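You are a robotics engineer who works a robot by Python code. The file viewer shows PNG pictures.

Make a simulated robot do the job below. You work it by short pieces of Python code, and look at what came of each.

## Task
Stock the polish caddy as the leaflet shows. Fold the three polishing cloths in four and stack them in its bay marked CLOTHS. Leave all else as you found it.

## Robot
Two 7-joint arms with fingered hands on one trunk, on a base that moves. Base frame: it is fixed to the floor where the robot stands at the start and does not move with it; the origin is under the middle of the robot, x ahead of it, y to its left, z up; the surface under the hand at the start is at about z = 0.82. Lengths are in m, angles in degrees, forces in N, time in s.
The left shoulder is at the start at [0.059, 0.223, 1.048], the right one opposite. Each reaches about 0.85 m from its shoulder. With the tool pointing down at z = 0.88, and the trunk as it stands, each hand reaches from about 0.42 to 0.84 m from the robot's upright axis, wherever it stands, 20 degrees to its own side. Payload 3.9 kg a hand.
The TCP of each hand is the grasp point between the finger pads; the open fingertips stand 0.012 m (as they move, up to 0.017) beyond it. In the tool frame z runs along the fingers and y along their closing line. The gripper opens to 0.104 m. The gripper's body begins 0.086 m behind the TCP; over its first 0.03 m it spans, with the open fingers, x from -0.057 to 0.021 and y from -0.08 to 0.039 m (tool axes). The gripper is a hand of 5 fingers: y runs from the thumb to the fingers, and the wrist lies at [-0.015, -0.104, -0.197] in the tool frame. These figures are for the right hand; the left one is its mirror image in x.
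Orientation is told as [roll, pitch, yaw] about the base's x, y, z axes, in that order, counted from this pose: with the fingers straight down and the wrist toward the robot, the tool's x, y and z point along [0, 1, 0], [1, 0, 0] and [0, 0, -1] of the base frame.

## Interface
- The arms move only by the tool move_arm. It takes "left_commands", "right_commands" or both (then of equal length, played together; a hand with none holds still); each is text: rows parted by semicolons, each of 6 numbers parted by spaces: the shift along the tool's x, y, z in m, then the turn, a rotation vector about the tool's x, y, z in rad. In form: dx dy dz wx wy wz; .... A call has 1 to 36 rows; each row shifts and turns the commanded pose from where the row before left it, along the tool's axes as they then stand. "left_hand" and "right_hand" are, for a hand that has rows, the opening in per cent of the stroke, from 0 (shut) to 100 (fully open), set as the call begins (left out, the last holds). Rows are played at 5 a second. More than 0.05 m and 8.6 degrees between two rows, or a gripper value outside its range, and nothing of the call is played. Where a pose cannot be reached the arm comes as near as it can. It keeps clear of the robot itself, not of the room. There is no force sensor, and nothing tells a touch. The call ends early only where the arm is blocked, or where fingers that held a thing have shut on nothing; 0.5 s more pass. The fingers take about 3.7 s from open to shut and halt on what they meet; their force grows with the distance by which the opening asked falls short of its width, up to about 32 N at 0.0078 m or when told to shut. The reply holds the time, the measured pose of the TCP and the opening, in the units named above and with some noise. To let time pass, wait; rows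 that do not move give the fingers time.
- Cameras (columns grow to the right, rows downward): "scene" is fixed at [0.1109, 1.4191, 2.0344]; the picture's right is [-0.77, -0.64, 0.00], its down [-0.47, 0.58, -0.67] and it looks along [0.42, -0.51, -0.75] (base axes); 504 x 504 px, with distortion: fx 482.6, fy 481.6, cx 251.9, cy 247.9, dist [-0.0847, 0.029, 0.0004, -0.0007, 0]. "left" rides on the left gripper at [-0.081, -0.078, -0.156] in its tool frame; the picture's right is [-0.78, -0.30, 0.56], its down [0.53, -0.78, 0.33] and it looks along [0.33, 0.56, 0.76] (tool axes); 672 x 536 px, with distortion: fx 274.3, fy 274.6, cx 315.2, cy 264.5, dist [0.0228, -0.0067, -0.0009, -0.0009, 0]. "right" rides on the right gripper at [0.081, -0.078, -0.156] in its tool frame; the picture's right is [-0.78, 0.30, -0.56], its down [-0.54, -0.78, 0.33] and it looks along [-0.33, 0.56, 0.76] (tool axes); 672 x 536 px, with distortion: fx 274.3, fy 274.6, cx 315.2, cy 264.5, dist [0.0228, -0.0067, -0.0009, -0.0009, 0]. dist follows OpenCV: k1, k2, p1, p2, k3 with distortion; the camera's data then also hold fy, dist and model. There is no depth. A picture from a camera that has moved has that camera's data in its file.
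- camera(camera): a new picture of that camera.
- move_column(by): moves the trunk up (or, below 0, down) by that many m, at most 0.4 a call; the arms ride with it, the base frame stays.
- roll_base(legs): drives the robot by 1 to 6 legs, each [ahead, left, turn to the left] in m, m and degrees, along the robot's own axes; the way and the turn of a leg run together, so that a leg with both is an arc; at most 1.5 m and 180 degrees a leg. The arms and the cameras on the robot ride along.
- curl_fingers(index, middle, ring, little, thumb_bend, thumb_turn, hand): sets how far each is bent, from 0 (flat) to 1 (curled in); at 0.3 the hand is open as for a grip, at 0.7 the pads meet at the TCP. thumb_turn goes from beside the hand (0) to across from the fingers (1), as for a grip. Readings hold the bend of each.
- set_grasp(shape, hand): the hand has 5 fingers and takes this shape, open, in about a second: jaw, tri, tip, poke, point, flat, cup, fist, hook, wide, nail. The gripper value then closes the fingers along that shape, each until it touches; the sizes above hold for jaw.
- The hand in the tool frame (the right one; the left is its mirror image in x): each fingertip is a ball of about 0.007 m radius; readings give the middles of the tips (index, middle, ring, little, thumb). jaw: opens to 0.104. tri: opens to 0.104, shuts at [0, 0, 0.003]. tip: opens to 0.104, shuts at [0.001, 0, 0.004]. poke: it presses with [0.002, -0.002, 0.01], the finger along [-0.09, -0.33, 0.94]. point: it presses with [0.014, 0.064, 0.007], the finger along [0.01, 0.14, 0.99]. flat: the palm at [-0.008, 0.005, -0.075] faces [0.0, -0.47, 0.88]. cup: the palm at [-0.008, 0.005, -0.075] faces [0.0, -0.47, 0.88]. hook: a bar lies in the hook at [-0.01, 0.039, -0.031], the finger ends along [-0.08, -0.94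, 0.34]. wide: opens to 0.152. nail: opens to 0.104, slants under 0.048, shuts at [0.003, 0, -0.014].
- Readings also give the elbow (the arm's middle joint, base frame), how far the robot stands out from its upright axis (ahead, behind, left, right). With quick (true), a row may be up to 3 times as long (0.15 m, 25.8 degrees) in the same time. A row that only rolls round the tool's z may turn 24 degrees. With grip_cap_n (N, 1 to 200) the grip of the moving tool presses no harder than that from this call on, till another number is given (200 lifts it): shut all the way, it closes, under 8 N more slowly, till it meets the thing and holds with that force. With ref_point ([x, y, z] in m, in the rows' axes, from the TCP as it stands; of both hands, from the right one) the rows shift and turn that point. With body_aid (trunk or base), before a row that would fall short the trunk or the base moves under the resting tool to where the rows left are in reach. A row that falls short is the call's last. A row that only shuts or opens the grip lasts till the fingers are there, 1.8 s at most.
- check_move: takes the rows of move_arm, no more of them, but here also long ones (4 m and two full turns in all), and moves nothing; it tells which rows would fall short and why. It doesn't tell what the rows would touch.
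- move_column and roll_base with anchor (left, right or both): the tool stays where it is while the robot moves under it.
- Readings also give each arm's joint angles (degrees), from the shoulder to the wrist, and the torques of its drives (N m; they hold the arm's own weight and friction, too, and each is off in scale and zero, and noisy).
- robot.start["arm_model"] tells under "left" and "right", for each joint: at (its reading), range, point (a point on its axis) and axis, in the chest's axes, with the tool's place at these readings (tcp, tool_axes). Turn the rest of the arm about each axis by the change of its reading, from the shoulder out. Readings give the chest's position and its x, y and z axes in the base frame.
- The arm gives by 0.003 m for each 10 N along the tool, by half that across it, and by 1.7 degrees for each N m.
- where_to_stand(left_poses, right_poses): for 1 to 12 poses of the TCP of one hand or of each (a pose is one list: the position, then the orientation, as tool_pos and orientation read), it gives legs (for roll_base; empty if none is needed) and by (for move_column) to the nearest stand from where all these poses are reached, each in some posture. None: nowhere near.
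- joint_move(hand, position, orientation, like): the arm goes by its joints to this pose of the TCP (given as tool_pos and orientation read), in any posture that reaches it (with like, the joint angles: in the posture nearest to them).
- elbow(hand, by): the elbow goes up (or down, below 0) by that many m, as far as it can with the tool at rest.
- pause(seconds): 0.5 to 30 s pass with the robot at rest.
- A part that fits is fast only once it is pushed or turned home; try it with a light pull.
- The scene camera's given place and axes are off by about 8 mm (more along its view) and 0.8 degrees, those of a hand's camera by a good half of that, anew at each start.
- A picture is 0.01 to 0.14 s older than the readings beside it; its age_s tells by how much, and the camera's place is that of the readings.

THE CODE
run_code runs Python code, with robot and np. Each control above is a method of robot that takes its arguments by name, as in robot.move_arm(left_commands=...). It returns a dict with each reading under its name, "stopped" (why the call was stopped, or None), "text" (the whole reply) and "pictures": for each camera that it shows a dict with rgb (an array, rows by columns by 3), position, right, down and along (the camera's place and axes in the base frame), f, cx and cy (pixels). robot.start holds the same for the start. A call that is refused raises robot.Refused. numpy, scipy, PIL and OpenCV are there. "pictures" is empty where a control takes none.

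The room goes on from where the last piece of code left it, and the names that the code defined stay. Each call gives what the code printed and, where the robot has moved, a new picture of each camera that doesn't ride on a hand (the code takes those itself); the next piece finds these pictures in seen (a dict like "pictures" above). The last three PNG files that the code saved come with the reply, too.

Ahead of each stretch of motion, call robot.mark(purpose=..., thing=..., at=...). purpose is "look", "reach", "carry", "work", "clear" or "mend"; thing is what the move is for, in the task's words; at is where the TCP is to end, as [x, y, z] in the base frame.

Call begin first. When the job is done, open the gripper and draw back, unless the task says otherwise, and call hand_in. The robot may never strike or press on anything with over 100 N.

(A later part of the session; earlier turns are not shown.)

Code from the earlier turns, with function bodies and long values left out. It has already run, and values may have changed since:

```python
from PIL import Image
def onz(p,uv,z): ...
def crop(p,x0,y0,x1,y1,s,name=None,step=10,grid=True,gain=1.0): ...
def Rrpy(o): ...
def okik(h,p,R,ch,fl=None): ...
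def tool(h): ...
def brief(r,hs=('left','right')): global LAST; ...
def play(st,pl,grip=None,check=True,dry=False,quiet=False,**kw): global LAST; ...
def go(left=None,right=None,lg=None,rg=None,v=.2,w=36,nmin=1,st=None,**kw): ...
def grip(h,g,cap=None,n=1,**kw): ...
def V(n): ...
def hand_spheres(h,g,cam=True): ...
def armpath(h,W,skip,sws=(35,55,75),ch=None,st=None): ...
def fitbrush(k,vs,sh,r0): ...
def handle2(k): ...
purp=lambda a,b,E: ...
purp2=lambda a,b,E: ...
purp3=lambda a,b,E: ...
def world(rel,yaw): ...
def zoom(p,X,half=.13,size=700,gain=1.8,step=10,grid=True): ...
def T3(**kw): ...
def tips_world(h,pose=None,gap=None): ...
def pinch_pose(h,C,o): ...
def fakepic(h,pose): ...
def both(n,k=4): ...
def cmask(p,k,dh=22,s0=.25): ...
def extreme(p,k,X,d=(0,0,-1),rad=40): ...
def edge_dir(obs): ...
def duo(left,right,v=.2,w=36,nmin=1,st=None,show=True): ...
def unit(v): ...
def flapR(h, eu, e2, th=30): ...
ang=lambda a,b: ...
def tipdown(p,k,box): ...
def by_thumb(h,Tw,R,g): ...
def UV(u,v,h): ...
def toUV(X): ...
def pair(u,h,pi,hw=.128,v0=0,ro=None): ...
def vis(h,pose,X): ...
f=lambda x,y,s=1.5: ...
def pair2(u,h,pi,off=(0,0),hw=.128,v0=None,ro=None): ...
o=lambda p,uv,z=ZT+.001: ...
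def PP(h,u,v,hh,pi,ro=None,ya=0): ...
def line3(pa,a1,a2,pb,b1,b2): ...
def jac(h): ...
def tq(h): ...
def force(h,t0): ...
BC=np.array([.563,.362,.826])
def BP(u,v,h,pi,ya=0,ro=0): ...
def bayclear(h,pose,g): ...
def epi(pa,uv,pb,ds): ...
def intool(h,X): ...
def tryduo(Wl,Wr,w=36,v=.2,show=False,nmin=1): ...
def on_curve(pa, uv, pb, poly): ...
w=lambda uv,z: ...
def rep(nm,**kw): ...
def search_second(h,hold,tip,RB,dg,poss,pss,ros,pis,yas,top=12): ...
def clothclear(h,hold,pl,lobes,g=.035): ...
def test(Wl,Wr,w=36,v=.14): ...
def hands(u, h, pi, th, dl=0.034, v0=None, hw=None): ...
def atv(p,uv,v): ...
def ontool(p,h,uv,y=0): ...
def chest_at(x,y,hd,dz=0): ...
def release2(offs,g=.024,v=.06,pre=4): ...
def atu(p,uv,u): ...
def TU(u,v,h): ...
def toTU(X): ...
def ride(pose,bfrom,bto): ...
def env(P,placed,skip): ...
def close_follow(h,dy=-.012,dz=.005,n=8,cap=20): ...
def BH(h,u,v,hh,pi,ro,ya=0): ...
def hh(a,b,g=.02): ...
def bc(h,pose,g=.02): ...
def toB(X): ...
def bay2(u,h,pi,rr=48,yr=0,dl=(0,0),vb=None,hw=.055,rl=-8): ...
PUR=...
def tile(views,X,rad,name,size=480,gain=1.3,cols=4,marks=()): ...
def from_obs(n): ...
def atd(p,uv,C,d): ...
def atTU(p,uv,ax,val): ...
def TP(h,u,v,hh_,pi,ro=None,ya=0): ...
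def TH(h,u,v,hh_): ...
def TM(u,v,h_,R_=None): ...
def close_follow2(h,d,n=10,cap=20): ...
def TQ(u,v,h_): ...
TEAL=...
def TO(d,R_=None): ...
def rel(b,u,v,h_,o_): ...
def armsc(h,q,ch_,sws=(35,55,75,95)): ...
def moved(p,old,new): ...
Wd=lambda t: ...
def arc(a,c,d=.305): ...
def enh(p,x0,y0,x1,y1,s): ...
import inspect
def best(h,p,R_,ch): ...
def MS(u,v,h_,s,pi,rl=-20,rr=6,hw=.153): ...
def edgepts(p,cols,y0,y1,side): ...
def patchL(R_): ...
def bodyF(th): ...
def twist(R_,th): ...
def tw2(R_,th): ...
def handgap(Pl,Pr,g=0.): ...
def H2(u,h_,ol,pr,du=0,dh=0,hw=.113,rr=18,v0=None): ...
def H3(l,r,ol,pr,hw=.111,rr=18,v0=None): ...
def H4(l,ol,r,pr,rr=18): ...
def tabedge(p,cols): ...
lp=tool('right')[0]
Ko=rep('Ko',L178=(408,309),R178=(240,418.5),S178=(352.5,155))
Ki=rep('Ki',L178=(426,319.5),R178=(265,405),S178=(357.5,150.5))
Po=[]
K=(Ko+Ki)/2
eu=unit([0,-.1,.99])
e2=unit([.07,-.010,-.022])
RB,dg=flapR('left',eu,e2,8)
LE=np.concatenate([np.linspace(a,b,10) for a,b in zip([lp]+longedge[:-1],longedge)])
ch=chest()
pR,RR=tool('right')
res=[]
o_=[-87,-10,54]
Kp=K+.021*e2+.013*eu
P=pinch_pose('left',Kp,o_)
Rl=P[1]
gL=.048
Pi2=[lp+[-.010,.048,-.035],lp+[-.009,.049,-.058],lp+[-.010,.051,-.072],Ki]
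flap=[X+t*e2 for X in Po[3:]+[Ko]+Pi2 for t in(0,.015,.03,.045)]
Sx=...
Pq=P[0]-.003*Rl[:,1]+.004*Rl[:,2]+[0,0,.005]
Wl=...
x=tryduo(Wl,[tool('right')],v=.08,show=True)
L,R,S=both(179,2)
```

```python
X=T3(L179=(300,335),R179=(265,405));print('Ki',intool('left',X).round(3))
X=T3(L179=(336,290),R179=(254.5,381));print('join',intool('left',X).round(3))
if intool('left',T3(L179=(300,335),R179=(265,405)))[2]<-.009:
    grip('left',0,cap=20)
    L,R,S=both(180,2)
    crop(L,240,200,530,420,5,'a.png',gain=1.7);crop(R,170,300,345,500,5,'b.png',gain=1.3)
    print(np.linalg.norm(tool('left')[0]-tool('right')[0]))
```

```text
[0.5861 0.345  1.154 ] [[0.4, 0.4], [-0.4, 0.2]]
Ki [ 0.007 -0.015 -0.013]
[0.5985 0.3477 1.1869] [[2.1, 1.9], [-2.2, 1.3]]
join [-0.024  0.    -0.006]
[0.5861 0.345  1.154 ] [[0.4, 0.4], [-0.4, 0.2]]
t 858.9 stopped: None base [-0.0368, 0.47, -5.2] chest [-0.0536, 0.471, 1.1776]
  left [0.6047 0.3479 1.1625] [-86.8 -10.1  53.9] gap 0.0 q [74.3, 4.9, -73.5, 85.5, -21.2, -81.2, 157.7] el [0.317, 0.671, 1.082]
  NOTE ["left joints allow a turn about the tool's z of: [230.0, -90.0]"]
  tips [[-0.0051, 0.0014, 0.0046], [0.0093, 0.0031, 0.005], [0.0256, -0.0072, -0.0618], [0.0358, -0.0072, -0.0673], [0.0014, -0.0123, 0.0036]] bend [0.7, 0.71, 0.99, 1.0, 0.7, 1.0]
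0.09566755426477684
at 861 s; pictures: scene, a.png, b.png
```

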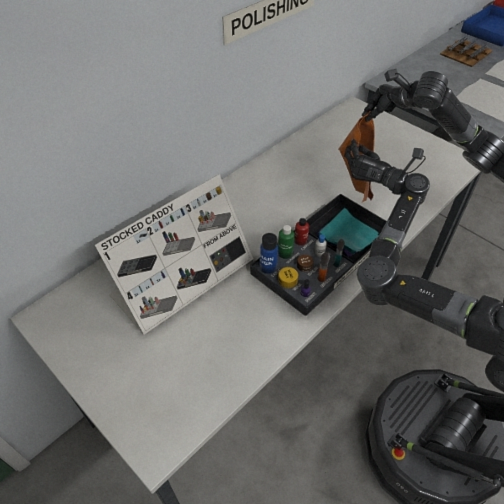

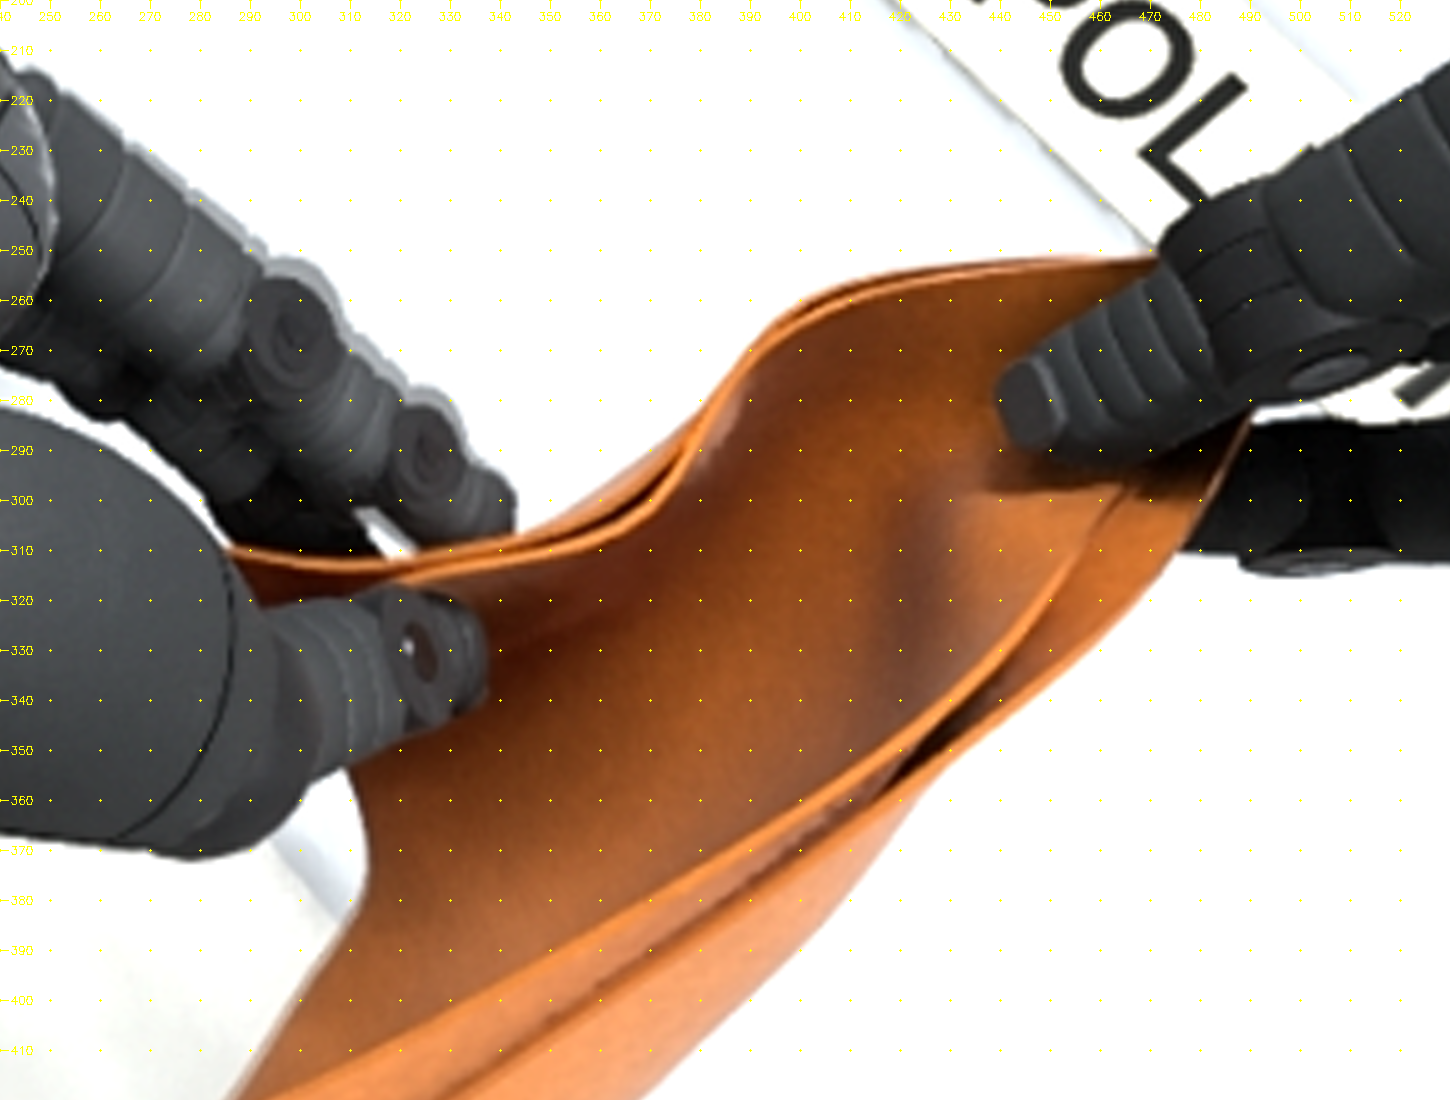

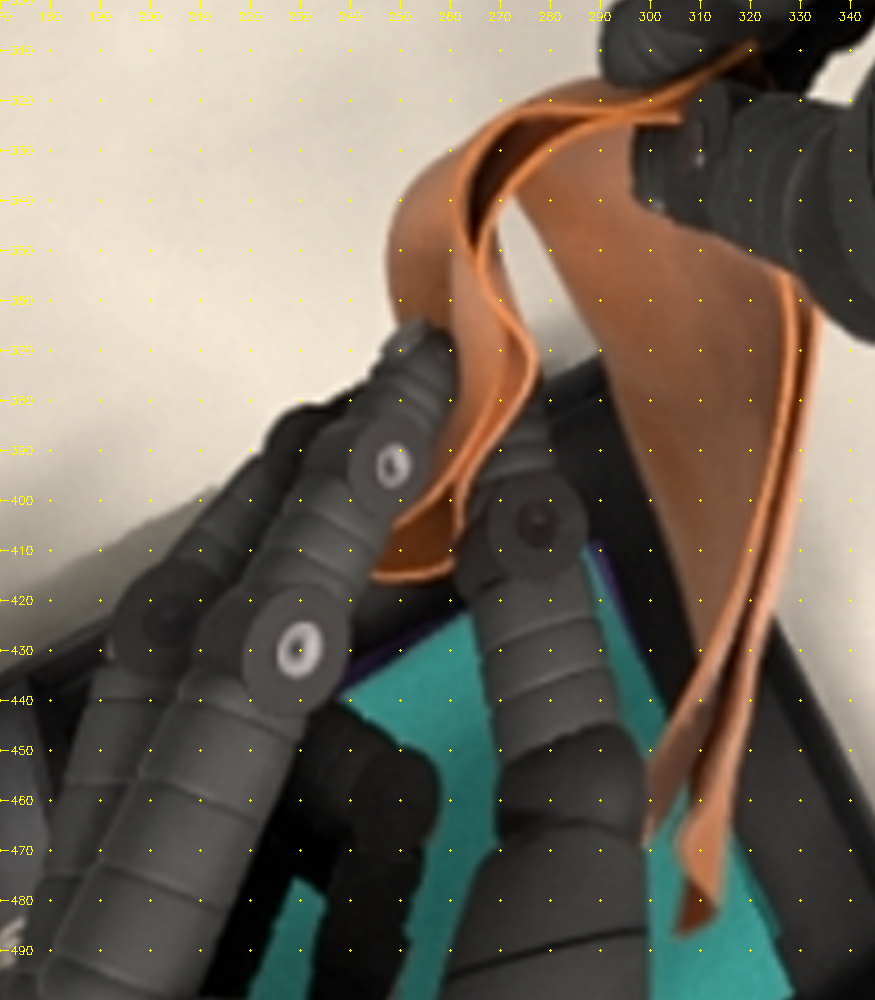

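```python
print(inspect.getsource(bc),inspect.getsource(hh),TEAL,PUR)
VB=.008
EL,ER=bay2(-.075,.355,-5,hw=.052)
Wl=[((.568,.386,1.172),[-46,-8,24]),EL];Wr=[((.553,.303,1.218),[40,-5,-28]),ER]
x=tryduo(Wl,Wr,w=30,v=.12,show=True)
print([bc('left',q,0) for q in x[1]['left']][::3])
```

```text
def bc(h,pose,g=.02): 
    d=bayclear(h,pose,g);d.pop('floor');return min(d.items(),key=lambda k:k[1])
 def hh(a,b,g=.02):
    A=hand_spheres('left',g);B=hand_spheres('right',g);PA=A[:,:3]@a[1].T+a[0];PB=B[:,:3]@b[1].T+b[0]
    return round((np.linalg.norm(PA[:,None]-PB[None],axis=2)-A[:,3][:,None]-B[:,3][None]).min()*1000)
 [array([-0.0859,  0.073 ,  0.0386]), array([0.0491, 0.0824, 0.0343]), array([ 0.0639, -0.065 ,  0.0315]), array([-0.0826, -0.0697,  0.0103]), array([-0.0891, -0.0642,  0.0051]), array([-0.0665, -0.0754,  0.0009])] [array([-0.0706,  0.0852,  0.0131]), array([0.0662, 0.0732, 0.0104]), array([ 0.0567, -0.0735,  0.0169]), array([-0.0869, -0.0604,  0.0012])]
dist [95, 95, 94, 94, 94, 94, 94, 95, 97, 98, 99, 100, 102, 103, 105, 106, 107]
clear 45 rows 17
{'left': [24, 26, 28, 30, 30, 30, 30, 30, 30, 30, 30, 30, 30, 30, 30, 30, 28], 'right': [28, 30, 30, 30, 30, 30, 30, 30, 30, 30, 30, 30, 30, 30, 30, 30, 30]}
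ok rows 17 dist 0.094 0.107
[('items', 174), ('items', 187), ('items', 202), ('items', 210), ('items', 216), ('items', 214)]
at 861 s; pictures: scene
```

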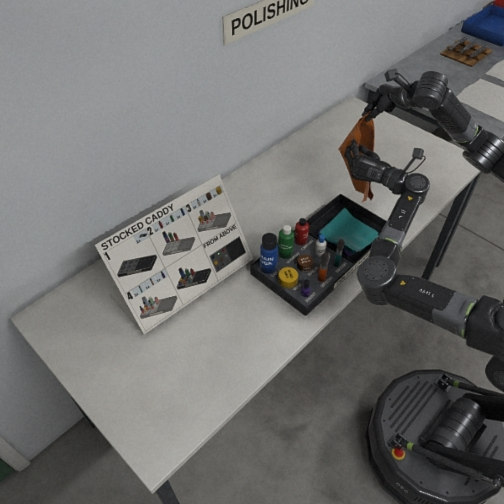

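```python
robot.mark(purpose='carry',thing='half-folded orange cloth to the CLOTHS bay',at=EL[0].round(3).tolist())
play(*x);brief(robot.pause(seconds=2),())
L,R,S=both(181,3)
Image.fromarray(np.hstack([crop(L,260,200,600,460,2.8,None,step=20,gain=1.4),crop(R,120,260,460,520,2.8,None,step=20,gain=1.3)])).save('a.png')
crop(S,320,120,440,270,7,'c.png',gain=1.4)
```

```text
t 864.8 stopped: None base [-0.0368, 0.47, -5.2] chest [-0.0544, 0.4709, 1.1776]
  left [0.4923 0.4275 1.1839] [-8.  -5.  -5.1] gap 0.0 q [102.3, 18.9, -68.3, 92.2, 62.3, -94.1, 70.0] el [0.32, 0.75, 1.24]
  right [0.4834 0.3242 1.1836] [48.1 -4.8 -5. ] gap 0.0 q [62.9, 28.9, -20.4, 105.4, 62.9, -84.2, 60.7] el [0.211, 0.071, 1.051]
  NOTE ["left joints allow a turn about the tool's z of: [130.0, -100.0]", "right joints allow a turn about the tool's z of: [150.0, -140.0]"]
t 867.5 stopped: None base [-0.0368, 0.47, -5.2] chest [-0.0542, 0.4709, 1.1776]
at 868 s; pictures: scene, a.png, c.png
```

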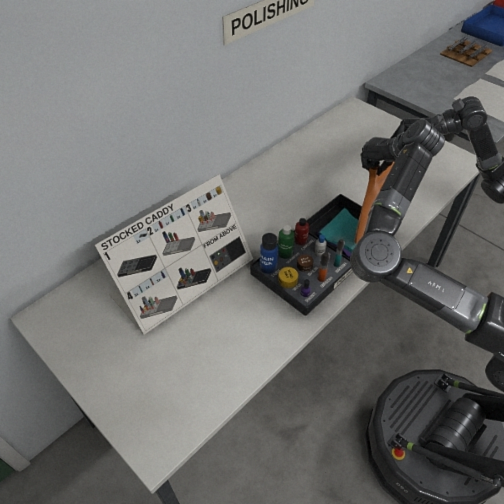

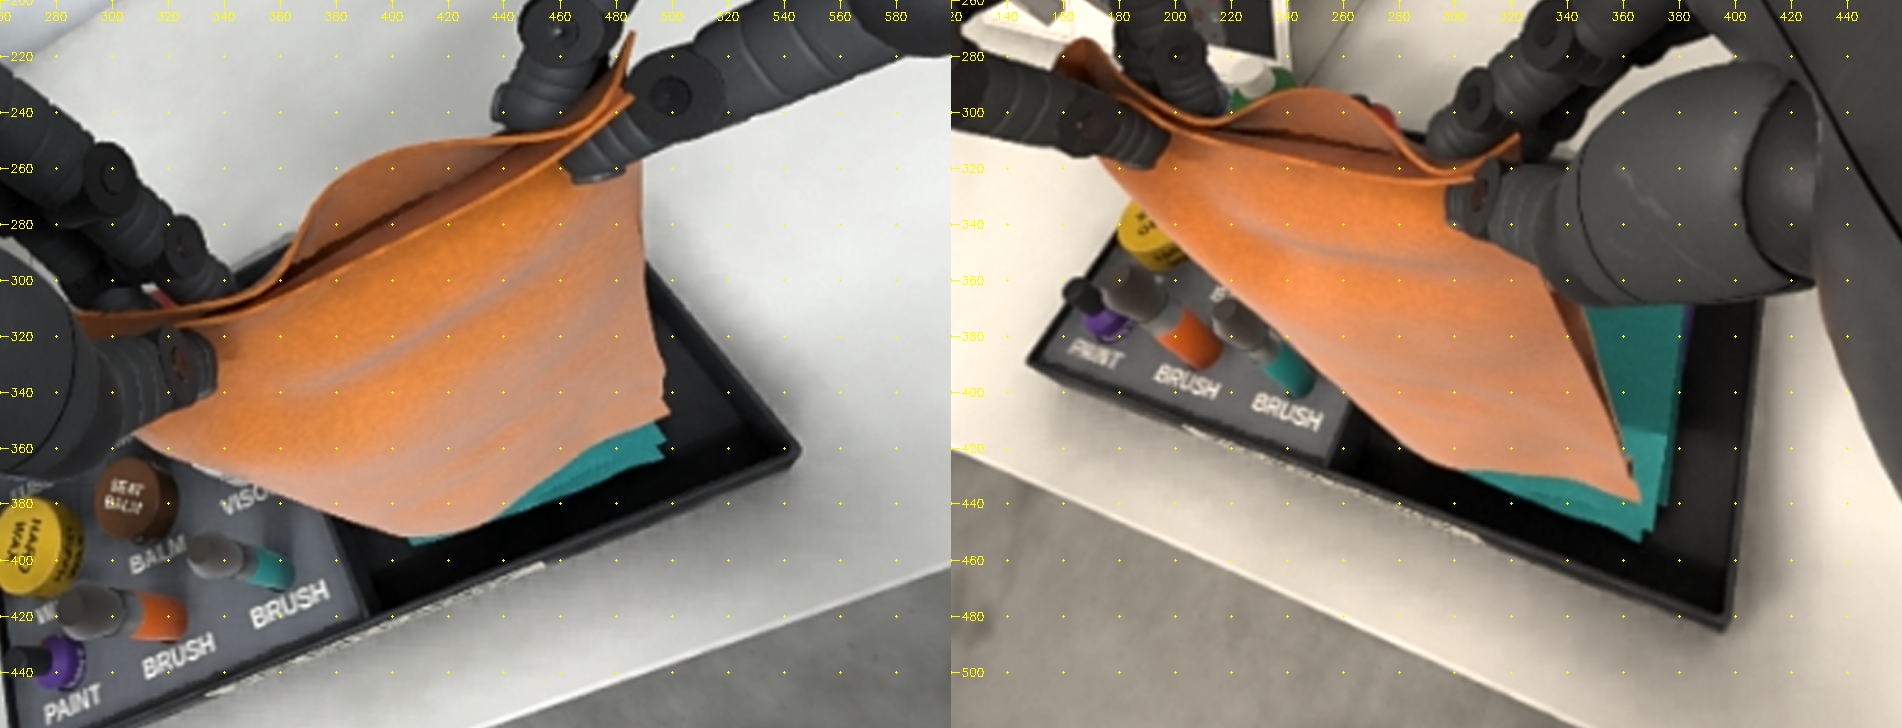

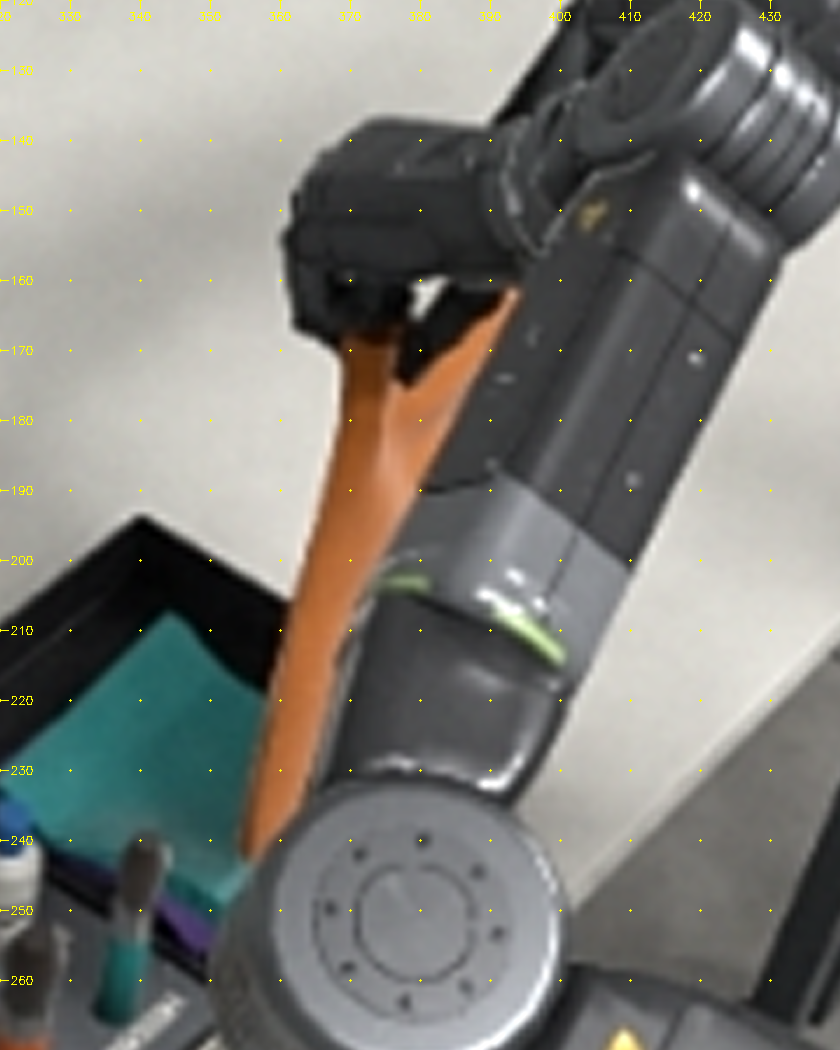

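```python
print('inner R corner',toB(T3(L181=(499,347),R181=(366,439))))
for z in(.075,.085): print(z,'L',[toB(onz(L,np.array(uv,float),BC[2]+z)).round(3).tolist() for uv in[(400,390),(412,392),(432,388),(452,373),(475,357)]],'R',[toB(onz(R,np.array(uv,float),BC[2]+z)).round(3).tolist() for uv in[(287,421),(298,427),(315,428),(340,431)]])
print(toB(tool('left')[0]),toB(tool('right')[0]))
print('teal case');print(toB(T3(L139=(501.5,347),R139=(362,438))),toB(T3(L139=(420,391),R139=(287,425),S139=(357.5,245))))
tile(['L139','R139','L181','R181'],BC+[-.075,0,.07],.12,'a.png',size=700,cols=2,gain=1.5)
tile(['L140','R140','L141','R141','L142','R142'],BC+[-.02,0,.03],.14,'b.png',size=620,cols=3,gain=1.6)
```

```text
[0.4722 0.3022 0.9104] [[0.0, 0.0], [0.0, -0.0]]
inner R corner [-0.0852 -0.0675  0.0844]
0.075 L [[-0.085, 0.074, 0.075], [-0.093, 0.06, 0.075], [-0.098, 0.032, 0.075], [-0.09, -0.0, 0.075], [-0.083, -0.037, 0.075]] R [[-0.094, 0.047, 0.075], [-0.097, 0.028, 0.075], [-0.091, 0.004, 0.075], [-0.084, -0.031, 0.075]]
0.085 L [[-0.087, 0.072, 0.085], [-0.095, 0.058, 0.085], [-0.1, 0.032, 0.085], [-0.092, -0.0, 0.085], [-0.085, -0.036, 0.085]] R [[-0.096, 0.044, 0.085], [-0.098, 0.025, 0.085], [-0.093, 0.002, 0.085], [-0.086, -0.032, 0.085]]
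[-0.0765  0.059   0.3581] [-0.0759 -0.0446  0.3576]
teal case
[0.4736 0.3004 0.8928] [[-0.6, -0.8], [-0.2, 1.0]]
[0.4798 0.4187 0.8672] [[0.5, -3.6], [-1.5, -5.3], [2.5, 1.9]]
[-0.0837 -0.0692  0.0668] [-0.0878  0.0492  0.0412]
at 868 s; pictures: a.png, b.png
```

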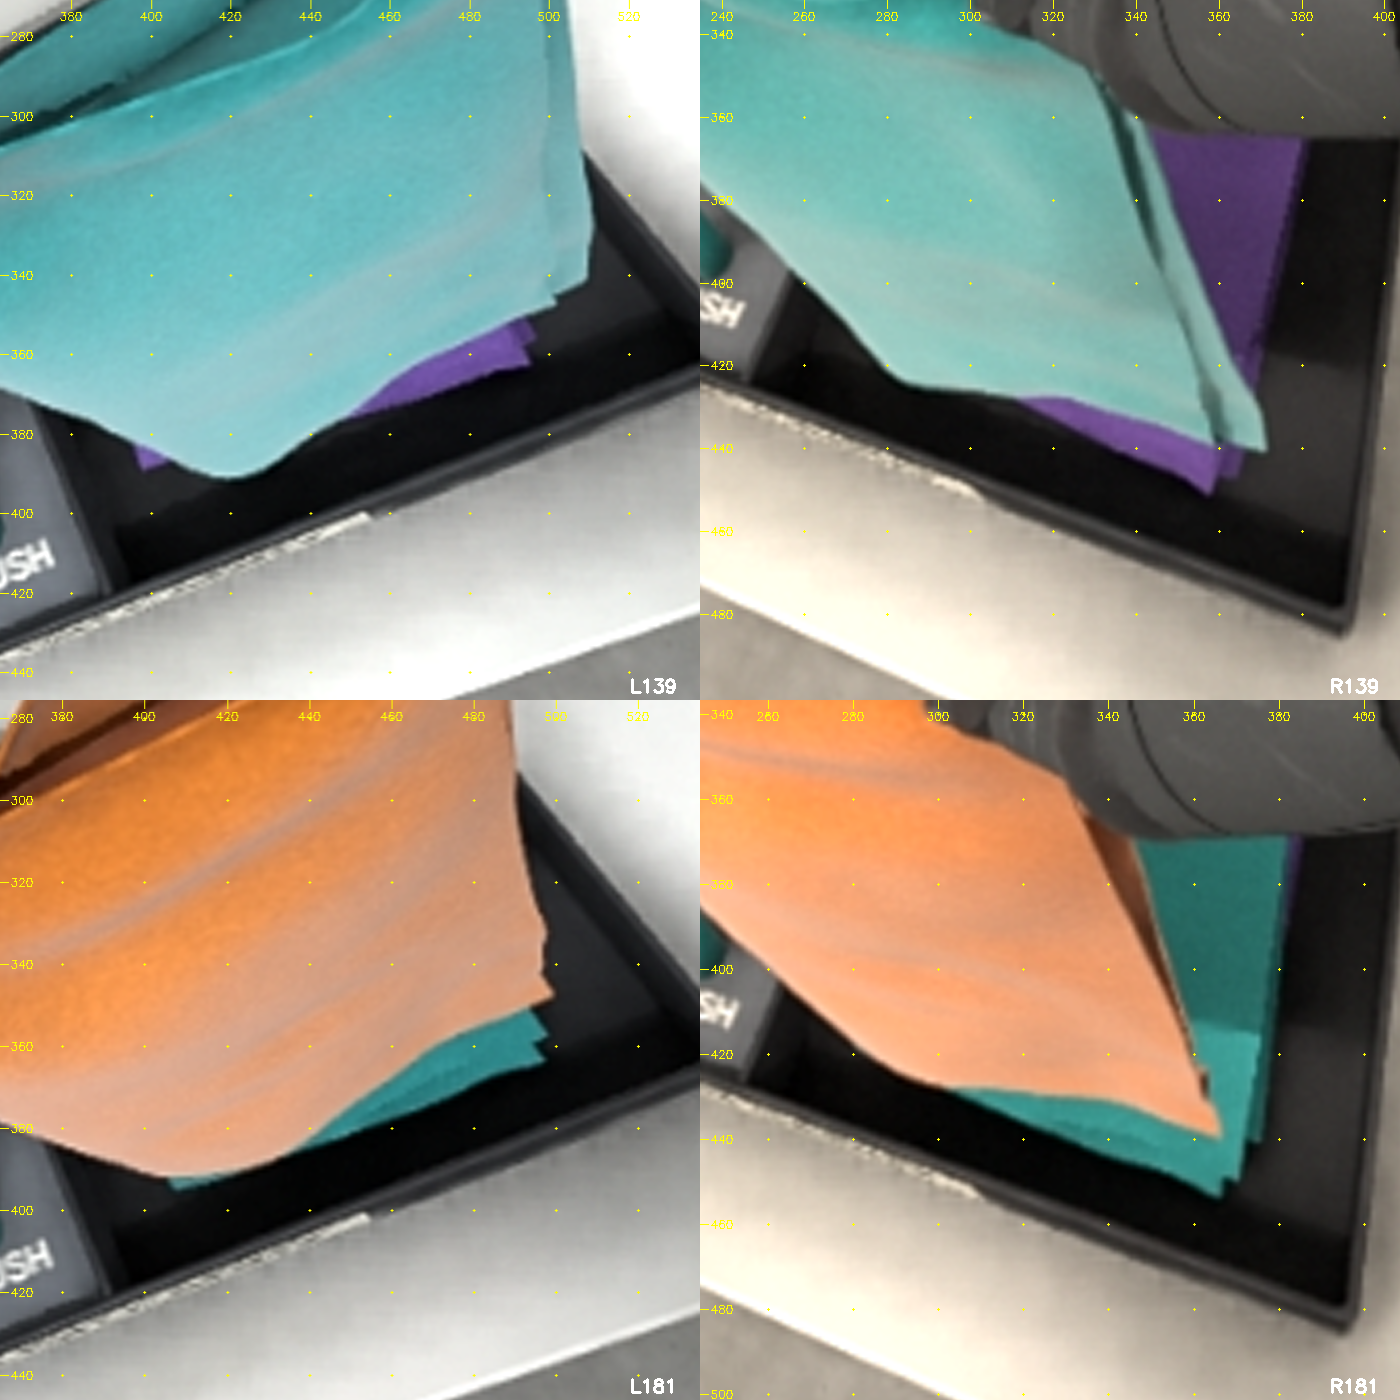

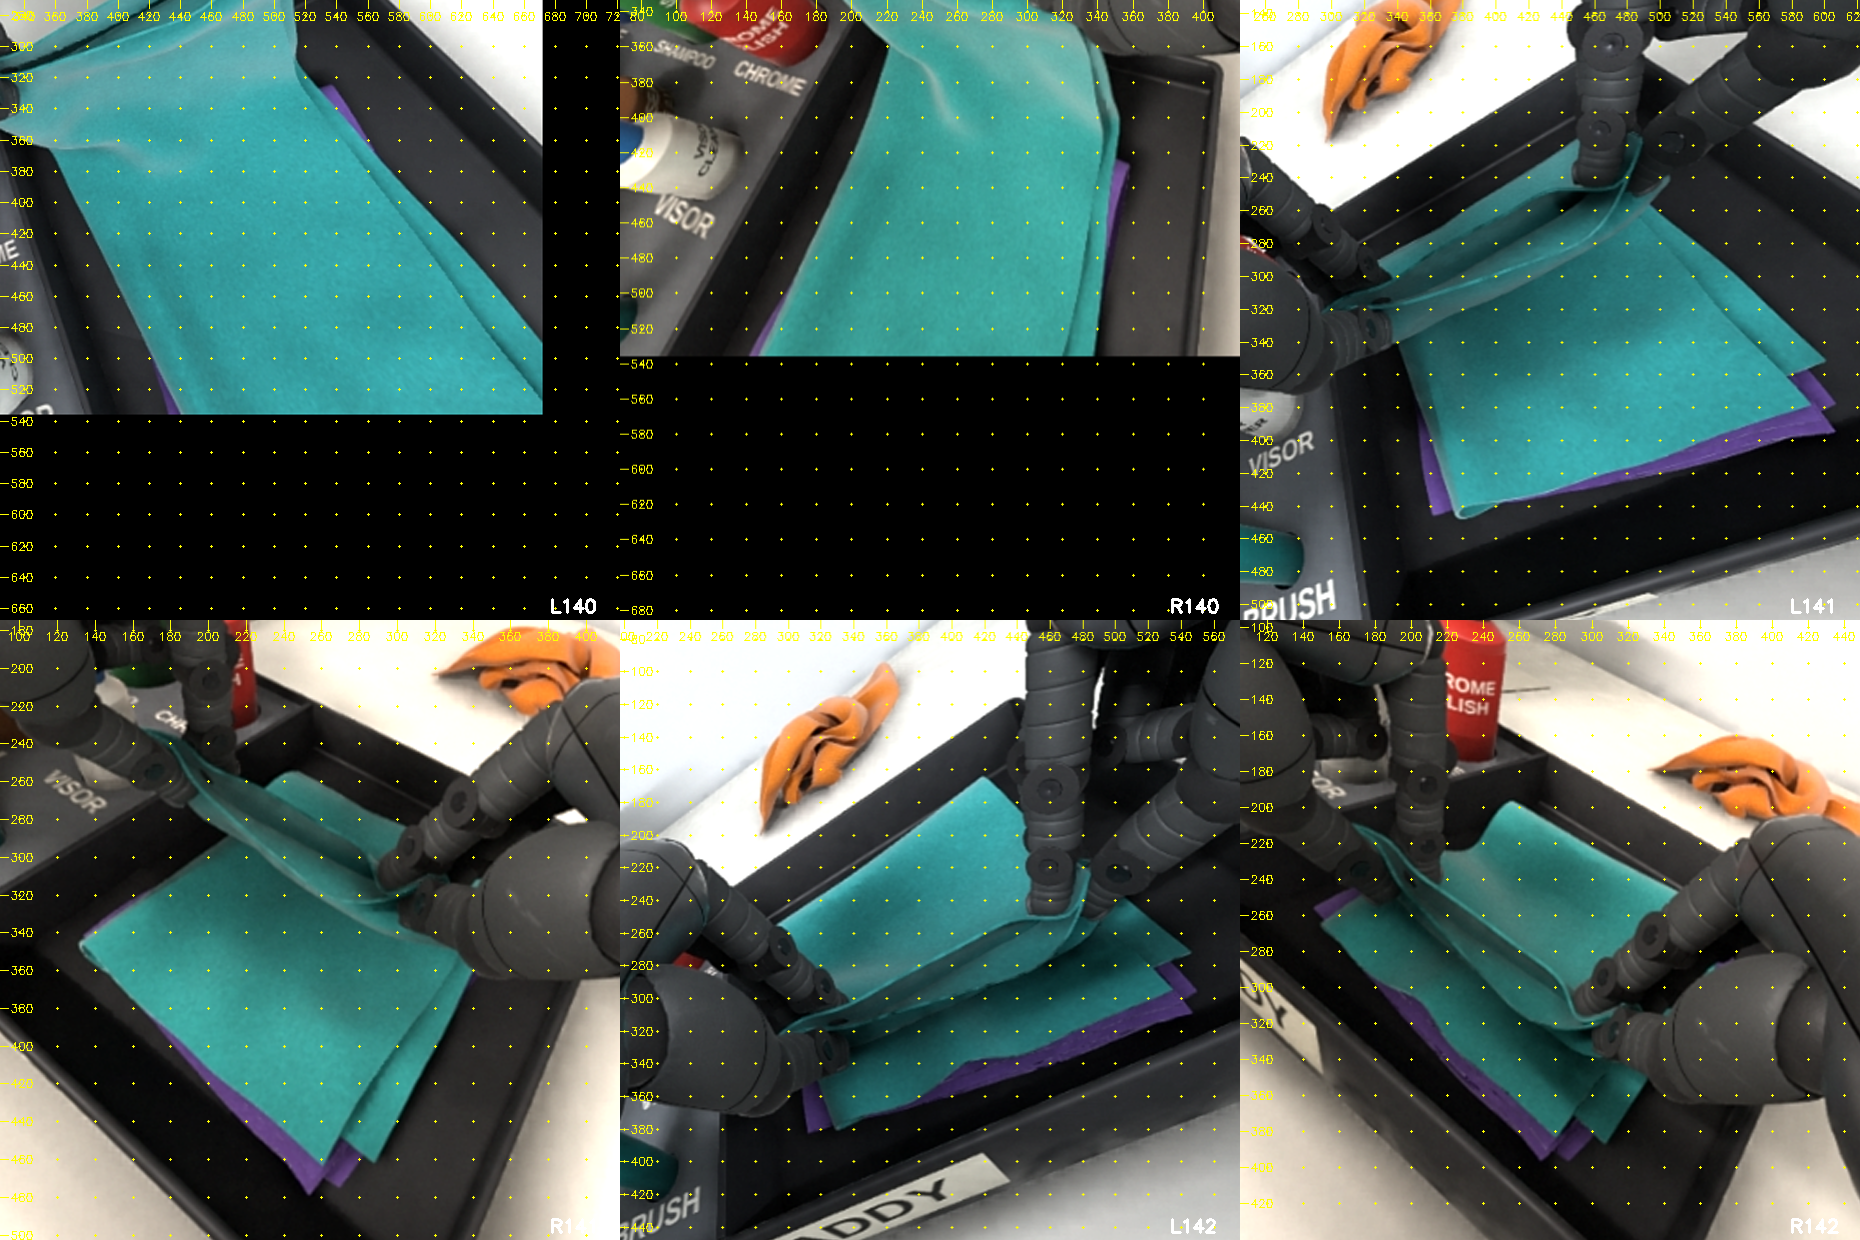

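```python
tile(['L143','R143','R178','L172'],BC+[0,0,.02],.13,'a.png',size=900,cols=2,gain=1.7)
```

```text
at 868 s; pictures: a.png
```

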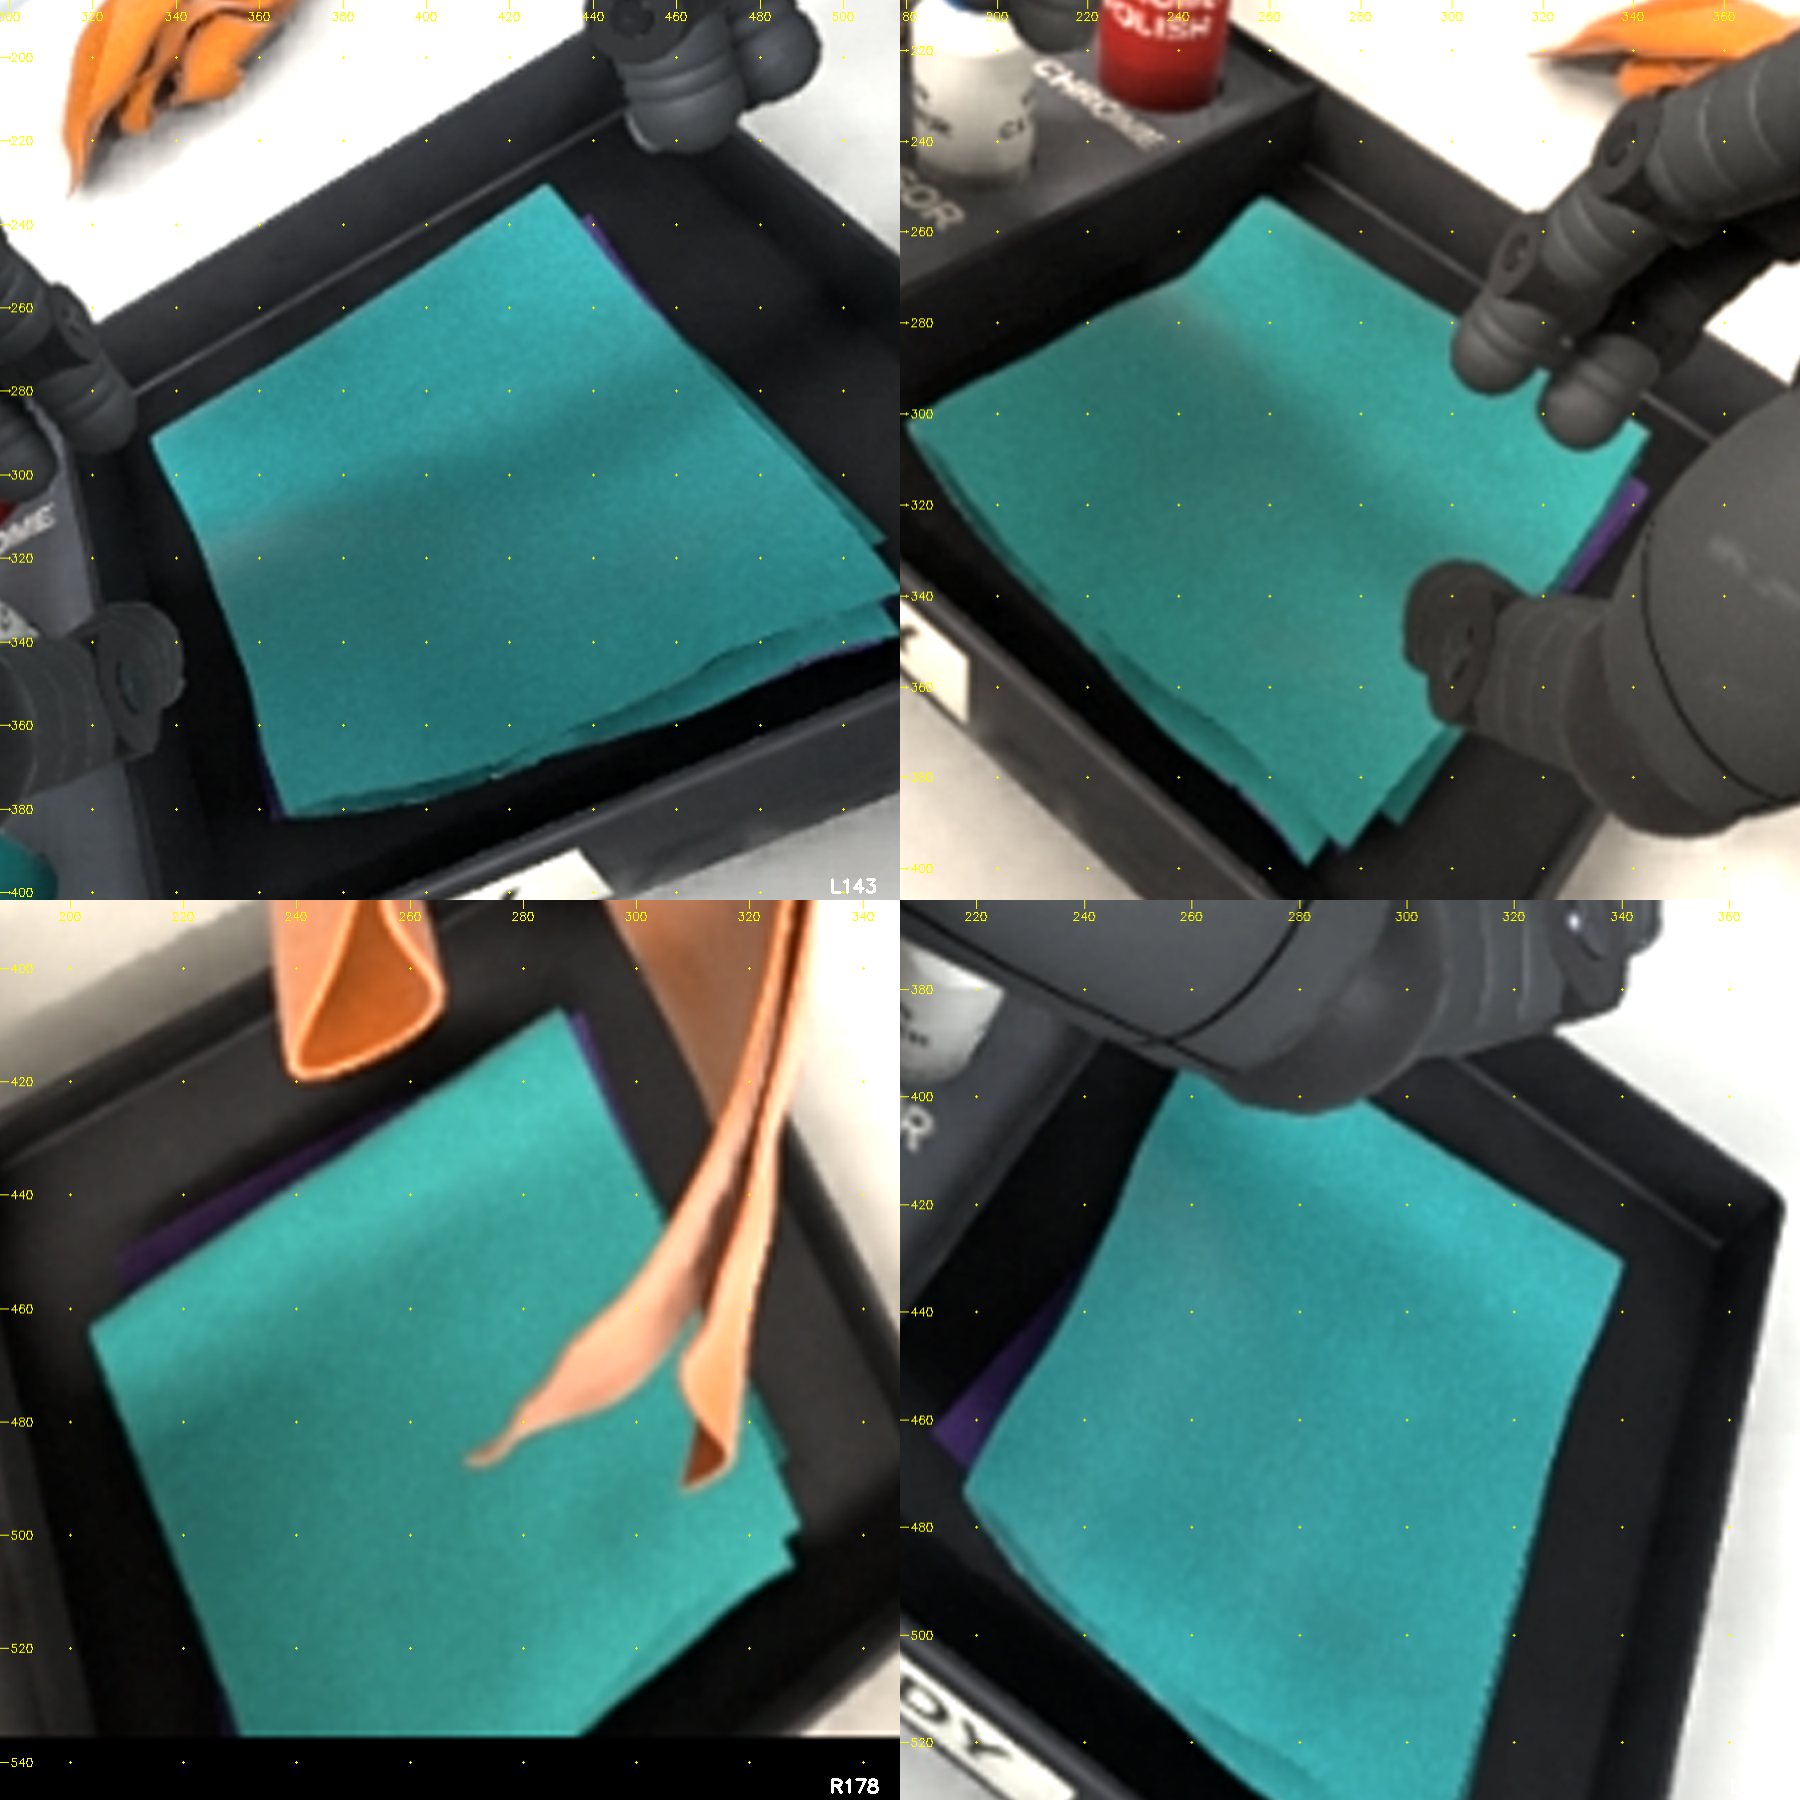

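```python
VB=.009
way=[(-.069,.325,-4),(-.061,.302,-3),(-.036,.286,-2),(-.008,.268,0),(.05,.215,0),(.098,.16,0)]
Wl,Wr=map(list,zip(*[bay2(*w_,dl=(.003,.001),hw=.052) for w_ in way]))
x=tryduo(Wl,Wr,v=.07,show=True);print(min(bc('left',q,0)[1] for q in x[1]['left']),min(bc('right',q,0)[1] for q in x[1]['right']))
armpath('left',Wl,None)
robot.mark(purpose='work',thing='lay the orange cloth on the teal one in the CLOTHS bay for its second fold',at=Wl[-1][0].round(3).tolist())
play(*x)
L,R,S=both(182,3)
Image.fromarray(np.hstack([crop(L,0,0,672,536,1.4,None,grid=False,gain=1.3),crop(R,0,0,672,536,1.4,None,grid=False,gain=1.3)])).save('a.png')
crop(S,300,160,410,290,8,'c.png',gain=1.4)
```

```text
dist [105, 106, 107, 107, 107, 107, 107, 107, 107, 107, 107, 107, 107, 107, 107, 107, 107, 107, 107, 107, 107]
clear 55 rows 21
{'left': [29, 30, 30, 30, 30, 30, 30, 30, 30, 30, 30, 30, 30, 30, 30, 30, 30, 30, 28, 26, 25], 'right': [30, 30, 30, 30, 30, 30, 30, 30, 30, 30, 30, 30, 30, 30, 30, 30, 30, 30, 30, 30, 30]}
ok rows 21 dist 0.105 0.107
76 105
arm {35: (125, -1), 55: (136, 8), 75: (146, 19)}
t 872.1 stopped: None base [-0.0368, 0.47, -5.2] chest [-0.0529, 0.4707, 1.1778]
  left [0.67   0.4128 0.9913] [-8.3 -0.1 -4.8] gap 0.0 q [87.9, 2.0, -74.7, 40.4, 57.6, -62.6, 43.6] el [0.329, 0.653, 1.158]
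  right [0.6574 0.3076 0.9886] [48.1 -0.3 -4.9] gap 0.0 q [62.9, 14.7, -24.9, 52.6, 64.1, -59.4, 22.4] el [0.242, 0.146, 1.037]
  NOTE ["left joints allow a turn about the tool's z of: [40.0, -30.0]", "right joints allow a turn about the tool's z of: [60.0, -40.0]"]
at 873 s; pictures: scene, a.png, c.png
```

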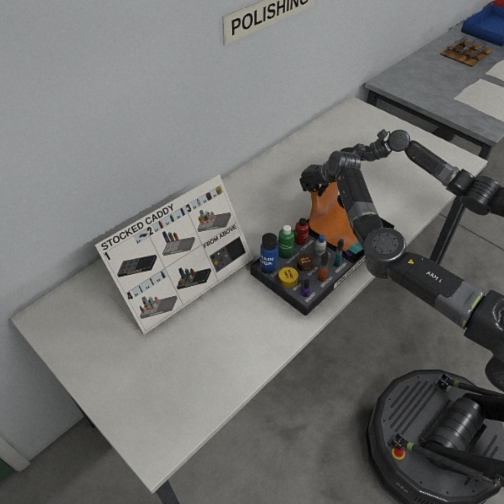

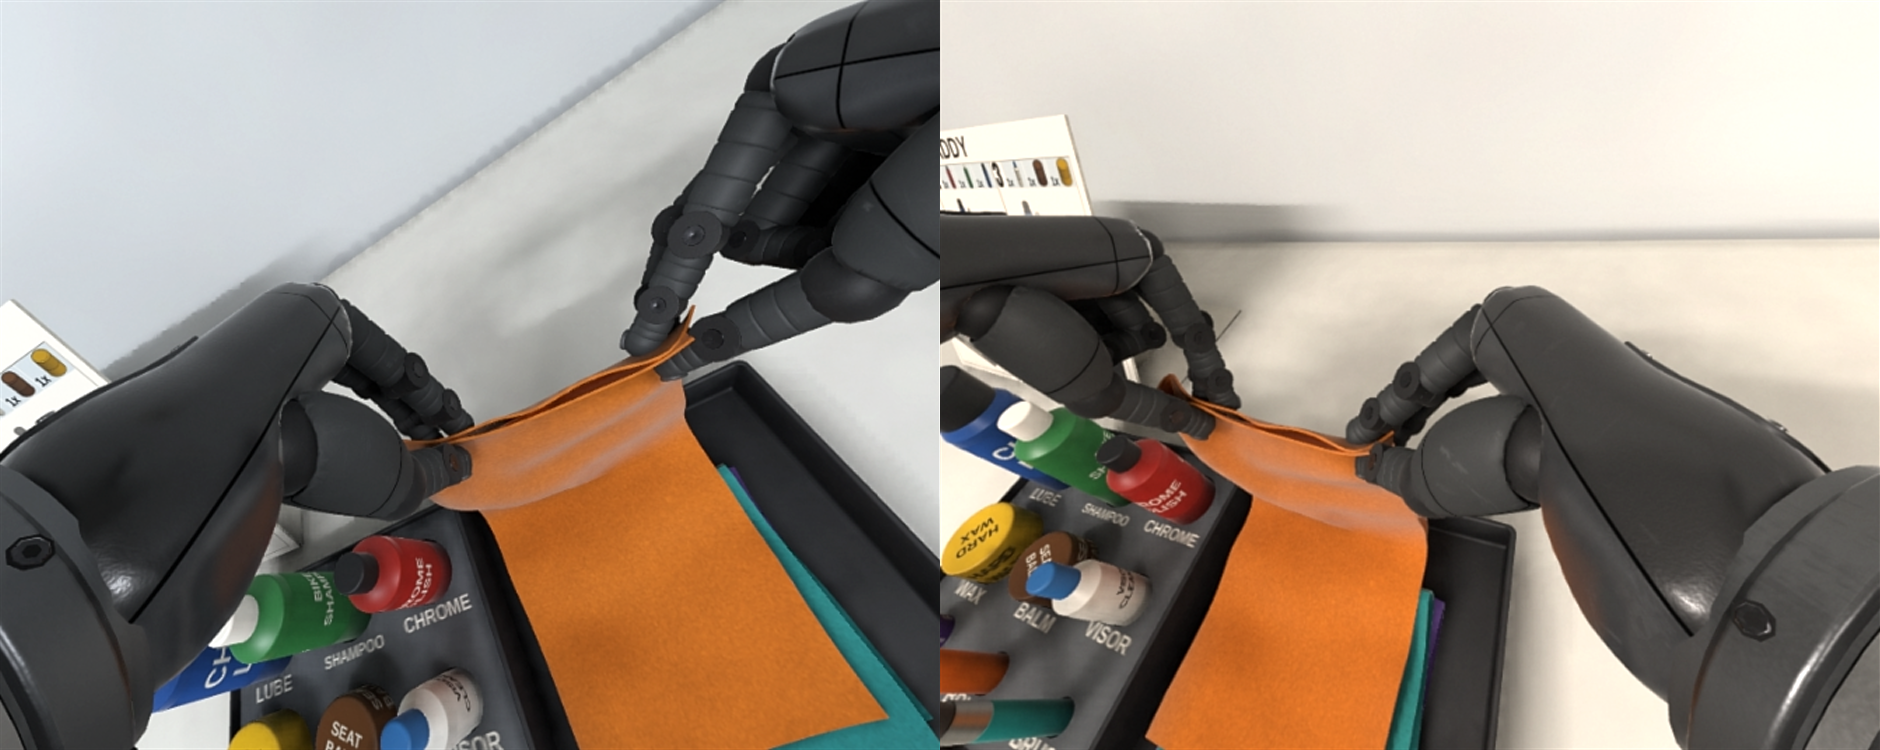

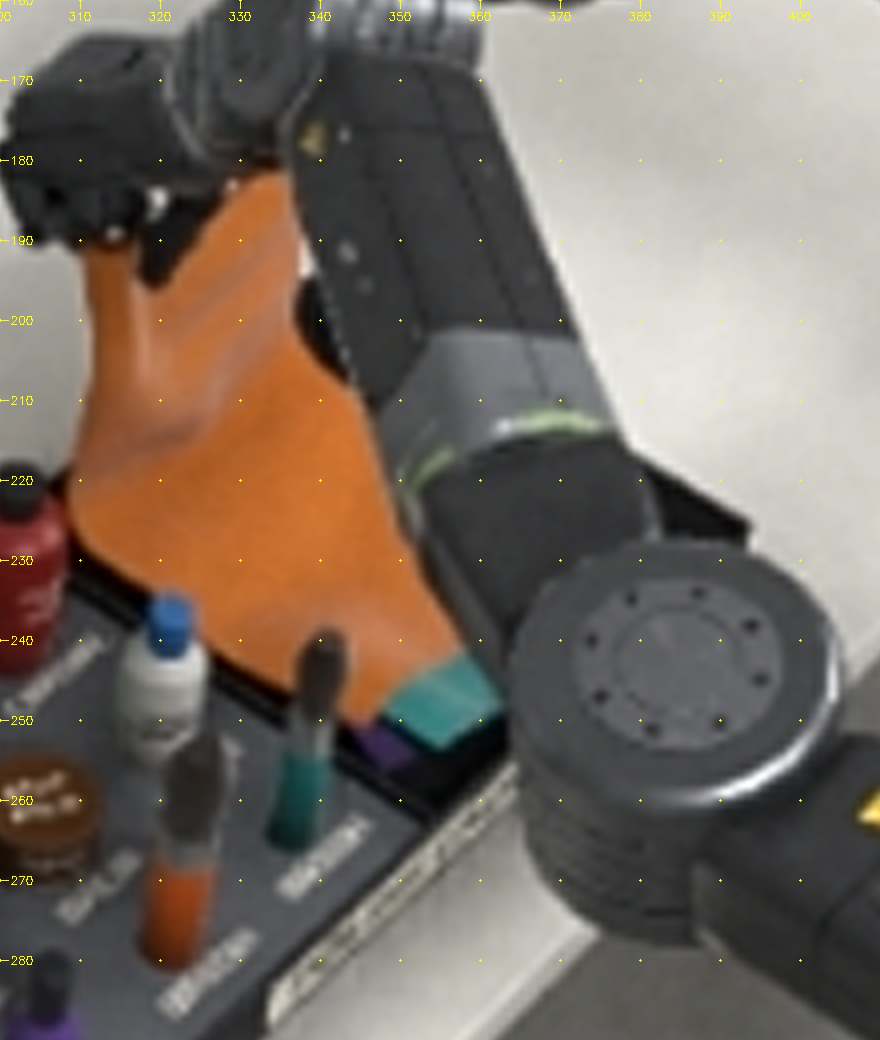

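```python
crop(L,500,300,672,536,5,'a.png',gain=1.5);crop(R,120,380,400,536,6,'b.png',gain=1.5)
print('left corner',toB(T3(R182=(148,524),S182=(345,251))))
for z in(.02,.03,.04): print(z,'R corner',toB(onz(L,np.array([634,513.]),BC[2]+z)),'hem',toB(onz(L,np.array([553,535.]),BC[2]+z)),'left',toB(onz(R,np.array([148,524.]),BC[2]+z)),'S',[toB(onz(S,np.array(uv,float),BC[2]+z)).round(3).tolist() for uv in[(345,251),(349,246),(358,242),(355,253.5)]])
for z in(.03,.045):
    print('right edge',[toB(onz(R,np.array(uv,float),BC[2]+z)).round(3).tolist() for uv in[(318,534),(330,480),(343,425)]],'left edge',[toB(onz(L,np.array(uv,float),BC[2]+z)).round(3).tolist() for uv in[(408,534),(385,470),(360,400)]])
```

```text
[0.5118 0.4528 0.8539] [[0.2, -1.3], [0.3, 0.1]]
left corner [-0.059   0.086   0.0279]
0.02 R corner [-0.0619 -0.0563  0.02  ] hem [-0.0622 -0.0046  0.02  ] left [-0.0619  0.0909  0.02  ] S [[-0.055, 0.08, 0.02], [-0.051, 0.054, 0.02], [-0.062, 0.019, 0.02], [-0.084, 0.066, 0.02]]
0.03 R corner [-0.0591 -0.0544  0.03  ] hem [-0.0593 -0.0044  0.03  ] left [-0.0591  0.0843  0.03  ] S [[-0.059, 0.088, 0.03], [-0.056, 0.062, 0.03], [-0.066, 0.027, 0.03], [-0.088, 0.074, 0.03]]
0.04 R corner [-0.0562 -0.0525  0.04  ] hem [-0.0565 -0.0041  0.04  ] left [-0.0563  0.0777  0.04  ] S [[-0.063, 0.096, 0.04], [-0.06, 0.07, 0.04], [-0.07, 0.036, 0.04], [-0.092, 0.082, 0.04]]
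right edge [[-0.017, -0.058, 0.03], [0.017, -0.058, 0.03], [0.058, -0.059, 0.03]] left edge [[-0.04, 0.091, 0.03], [0.002, 0.091, 0.03], [0.06, 0.09, 0.03]]
right edge [[-0.015, -0.061, 0.045], [0.017, -0.061, 0.045], [0.056, -0.062, 0.045]] left edge [[-0.036, 0.087, 0.045], [0.003, 0.086, 0.045], [0.058, 0.086, 0.045]]
at 873 s; pictures: a.png, b.png
```

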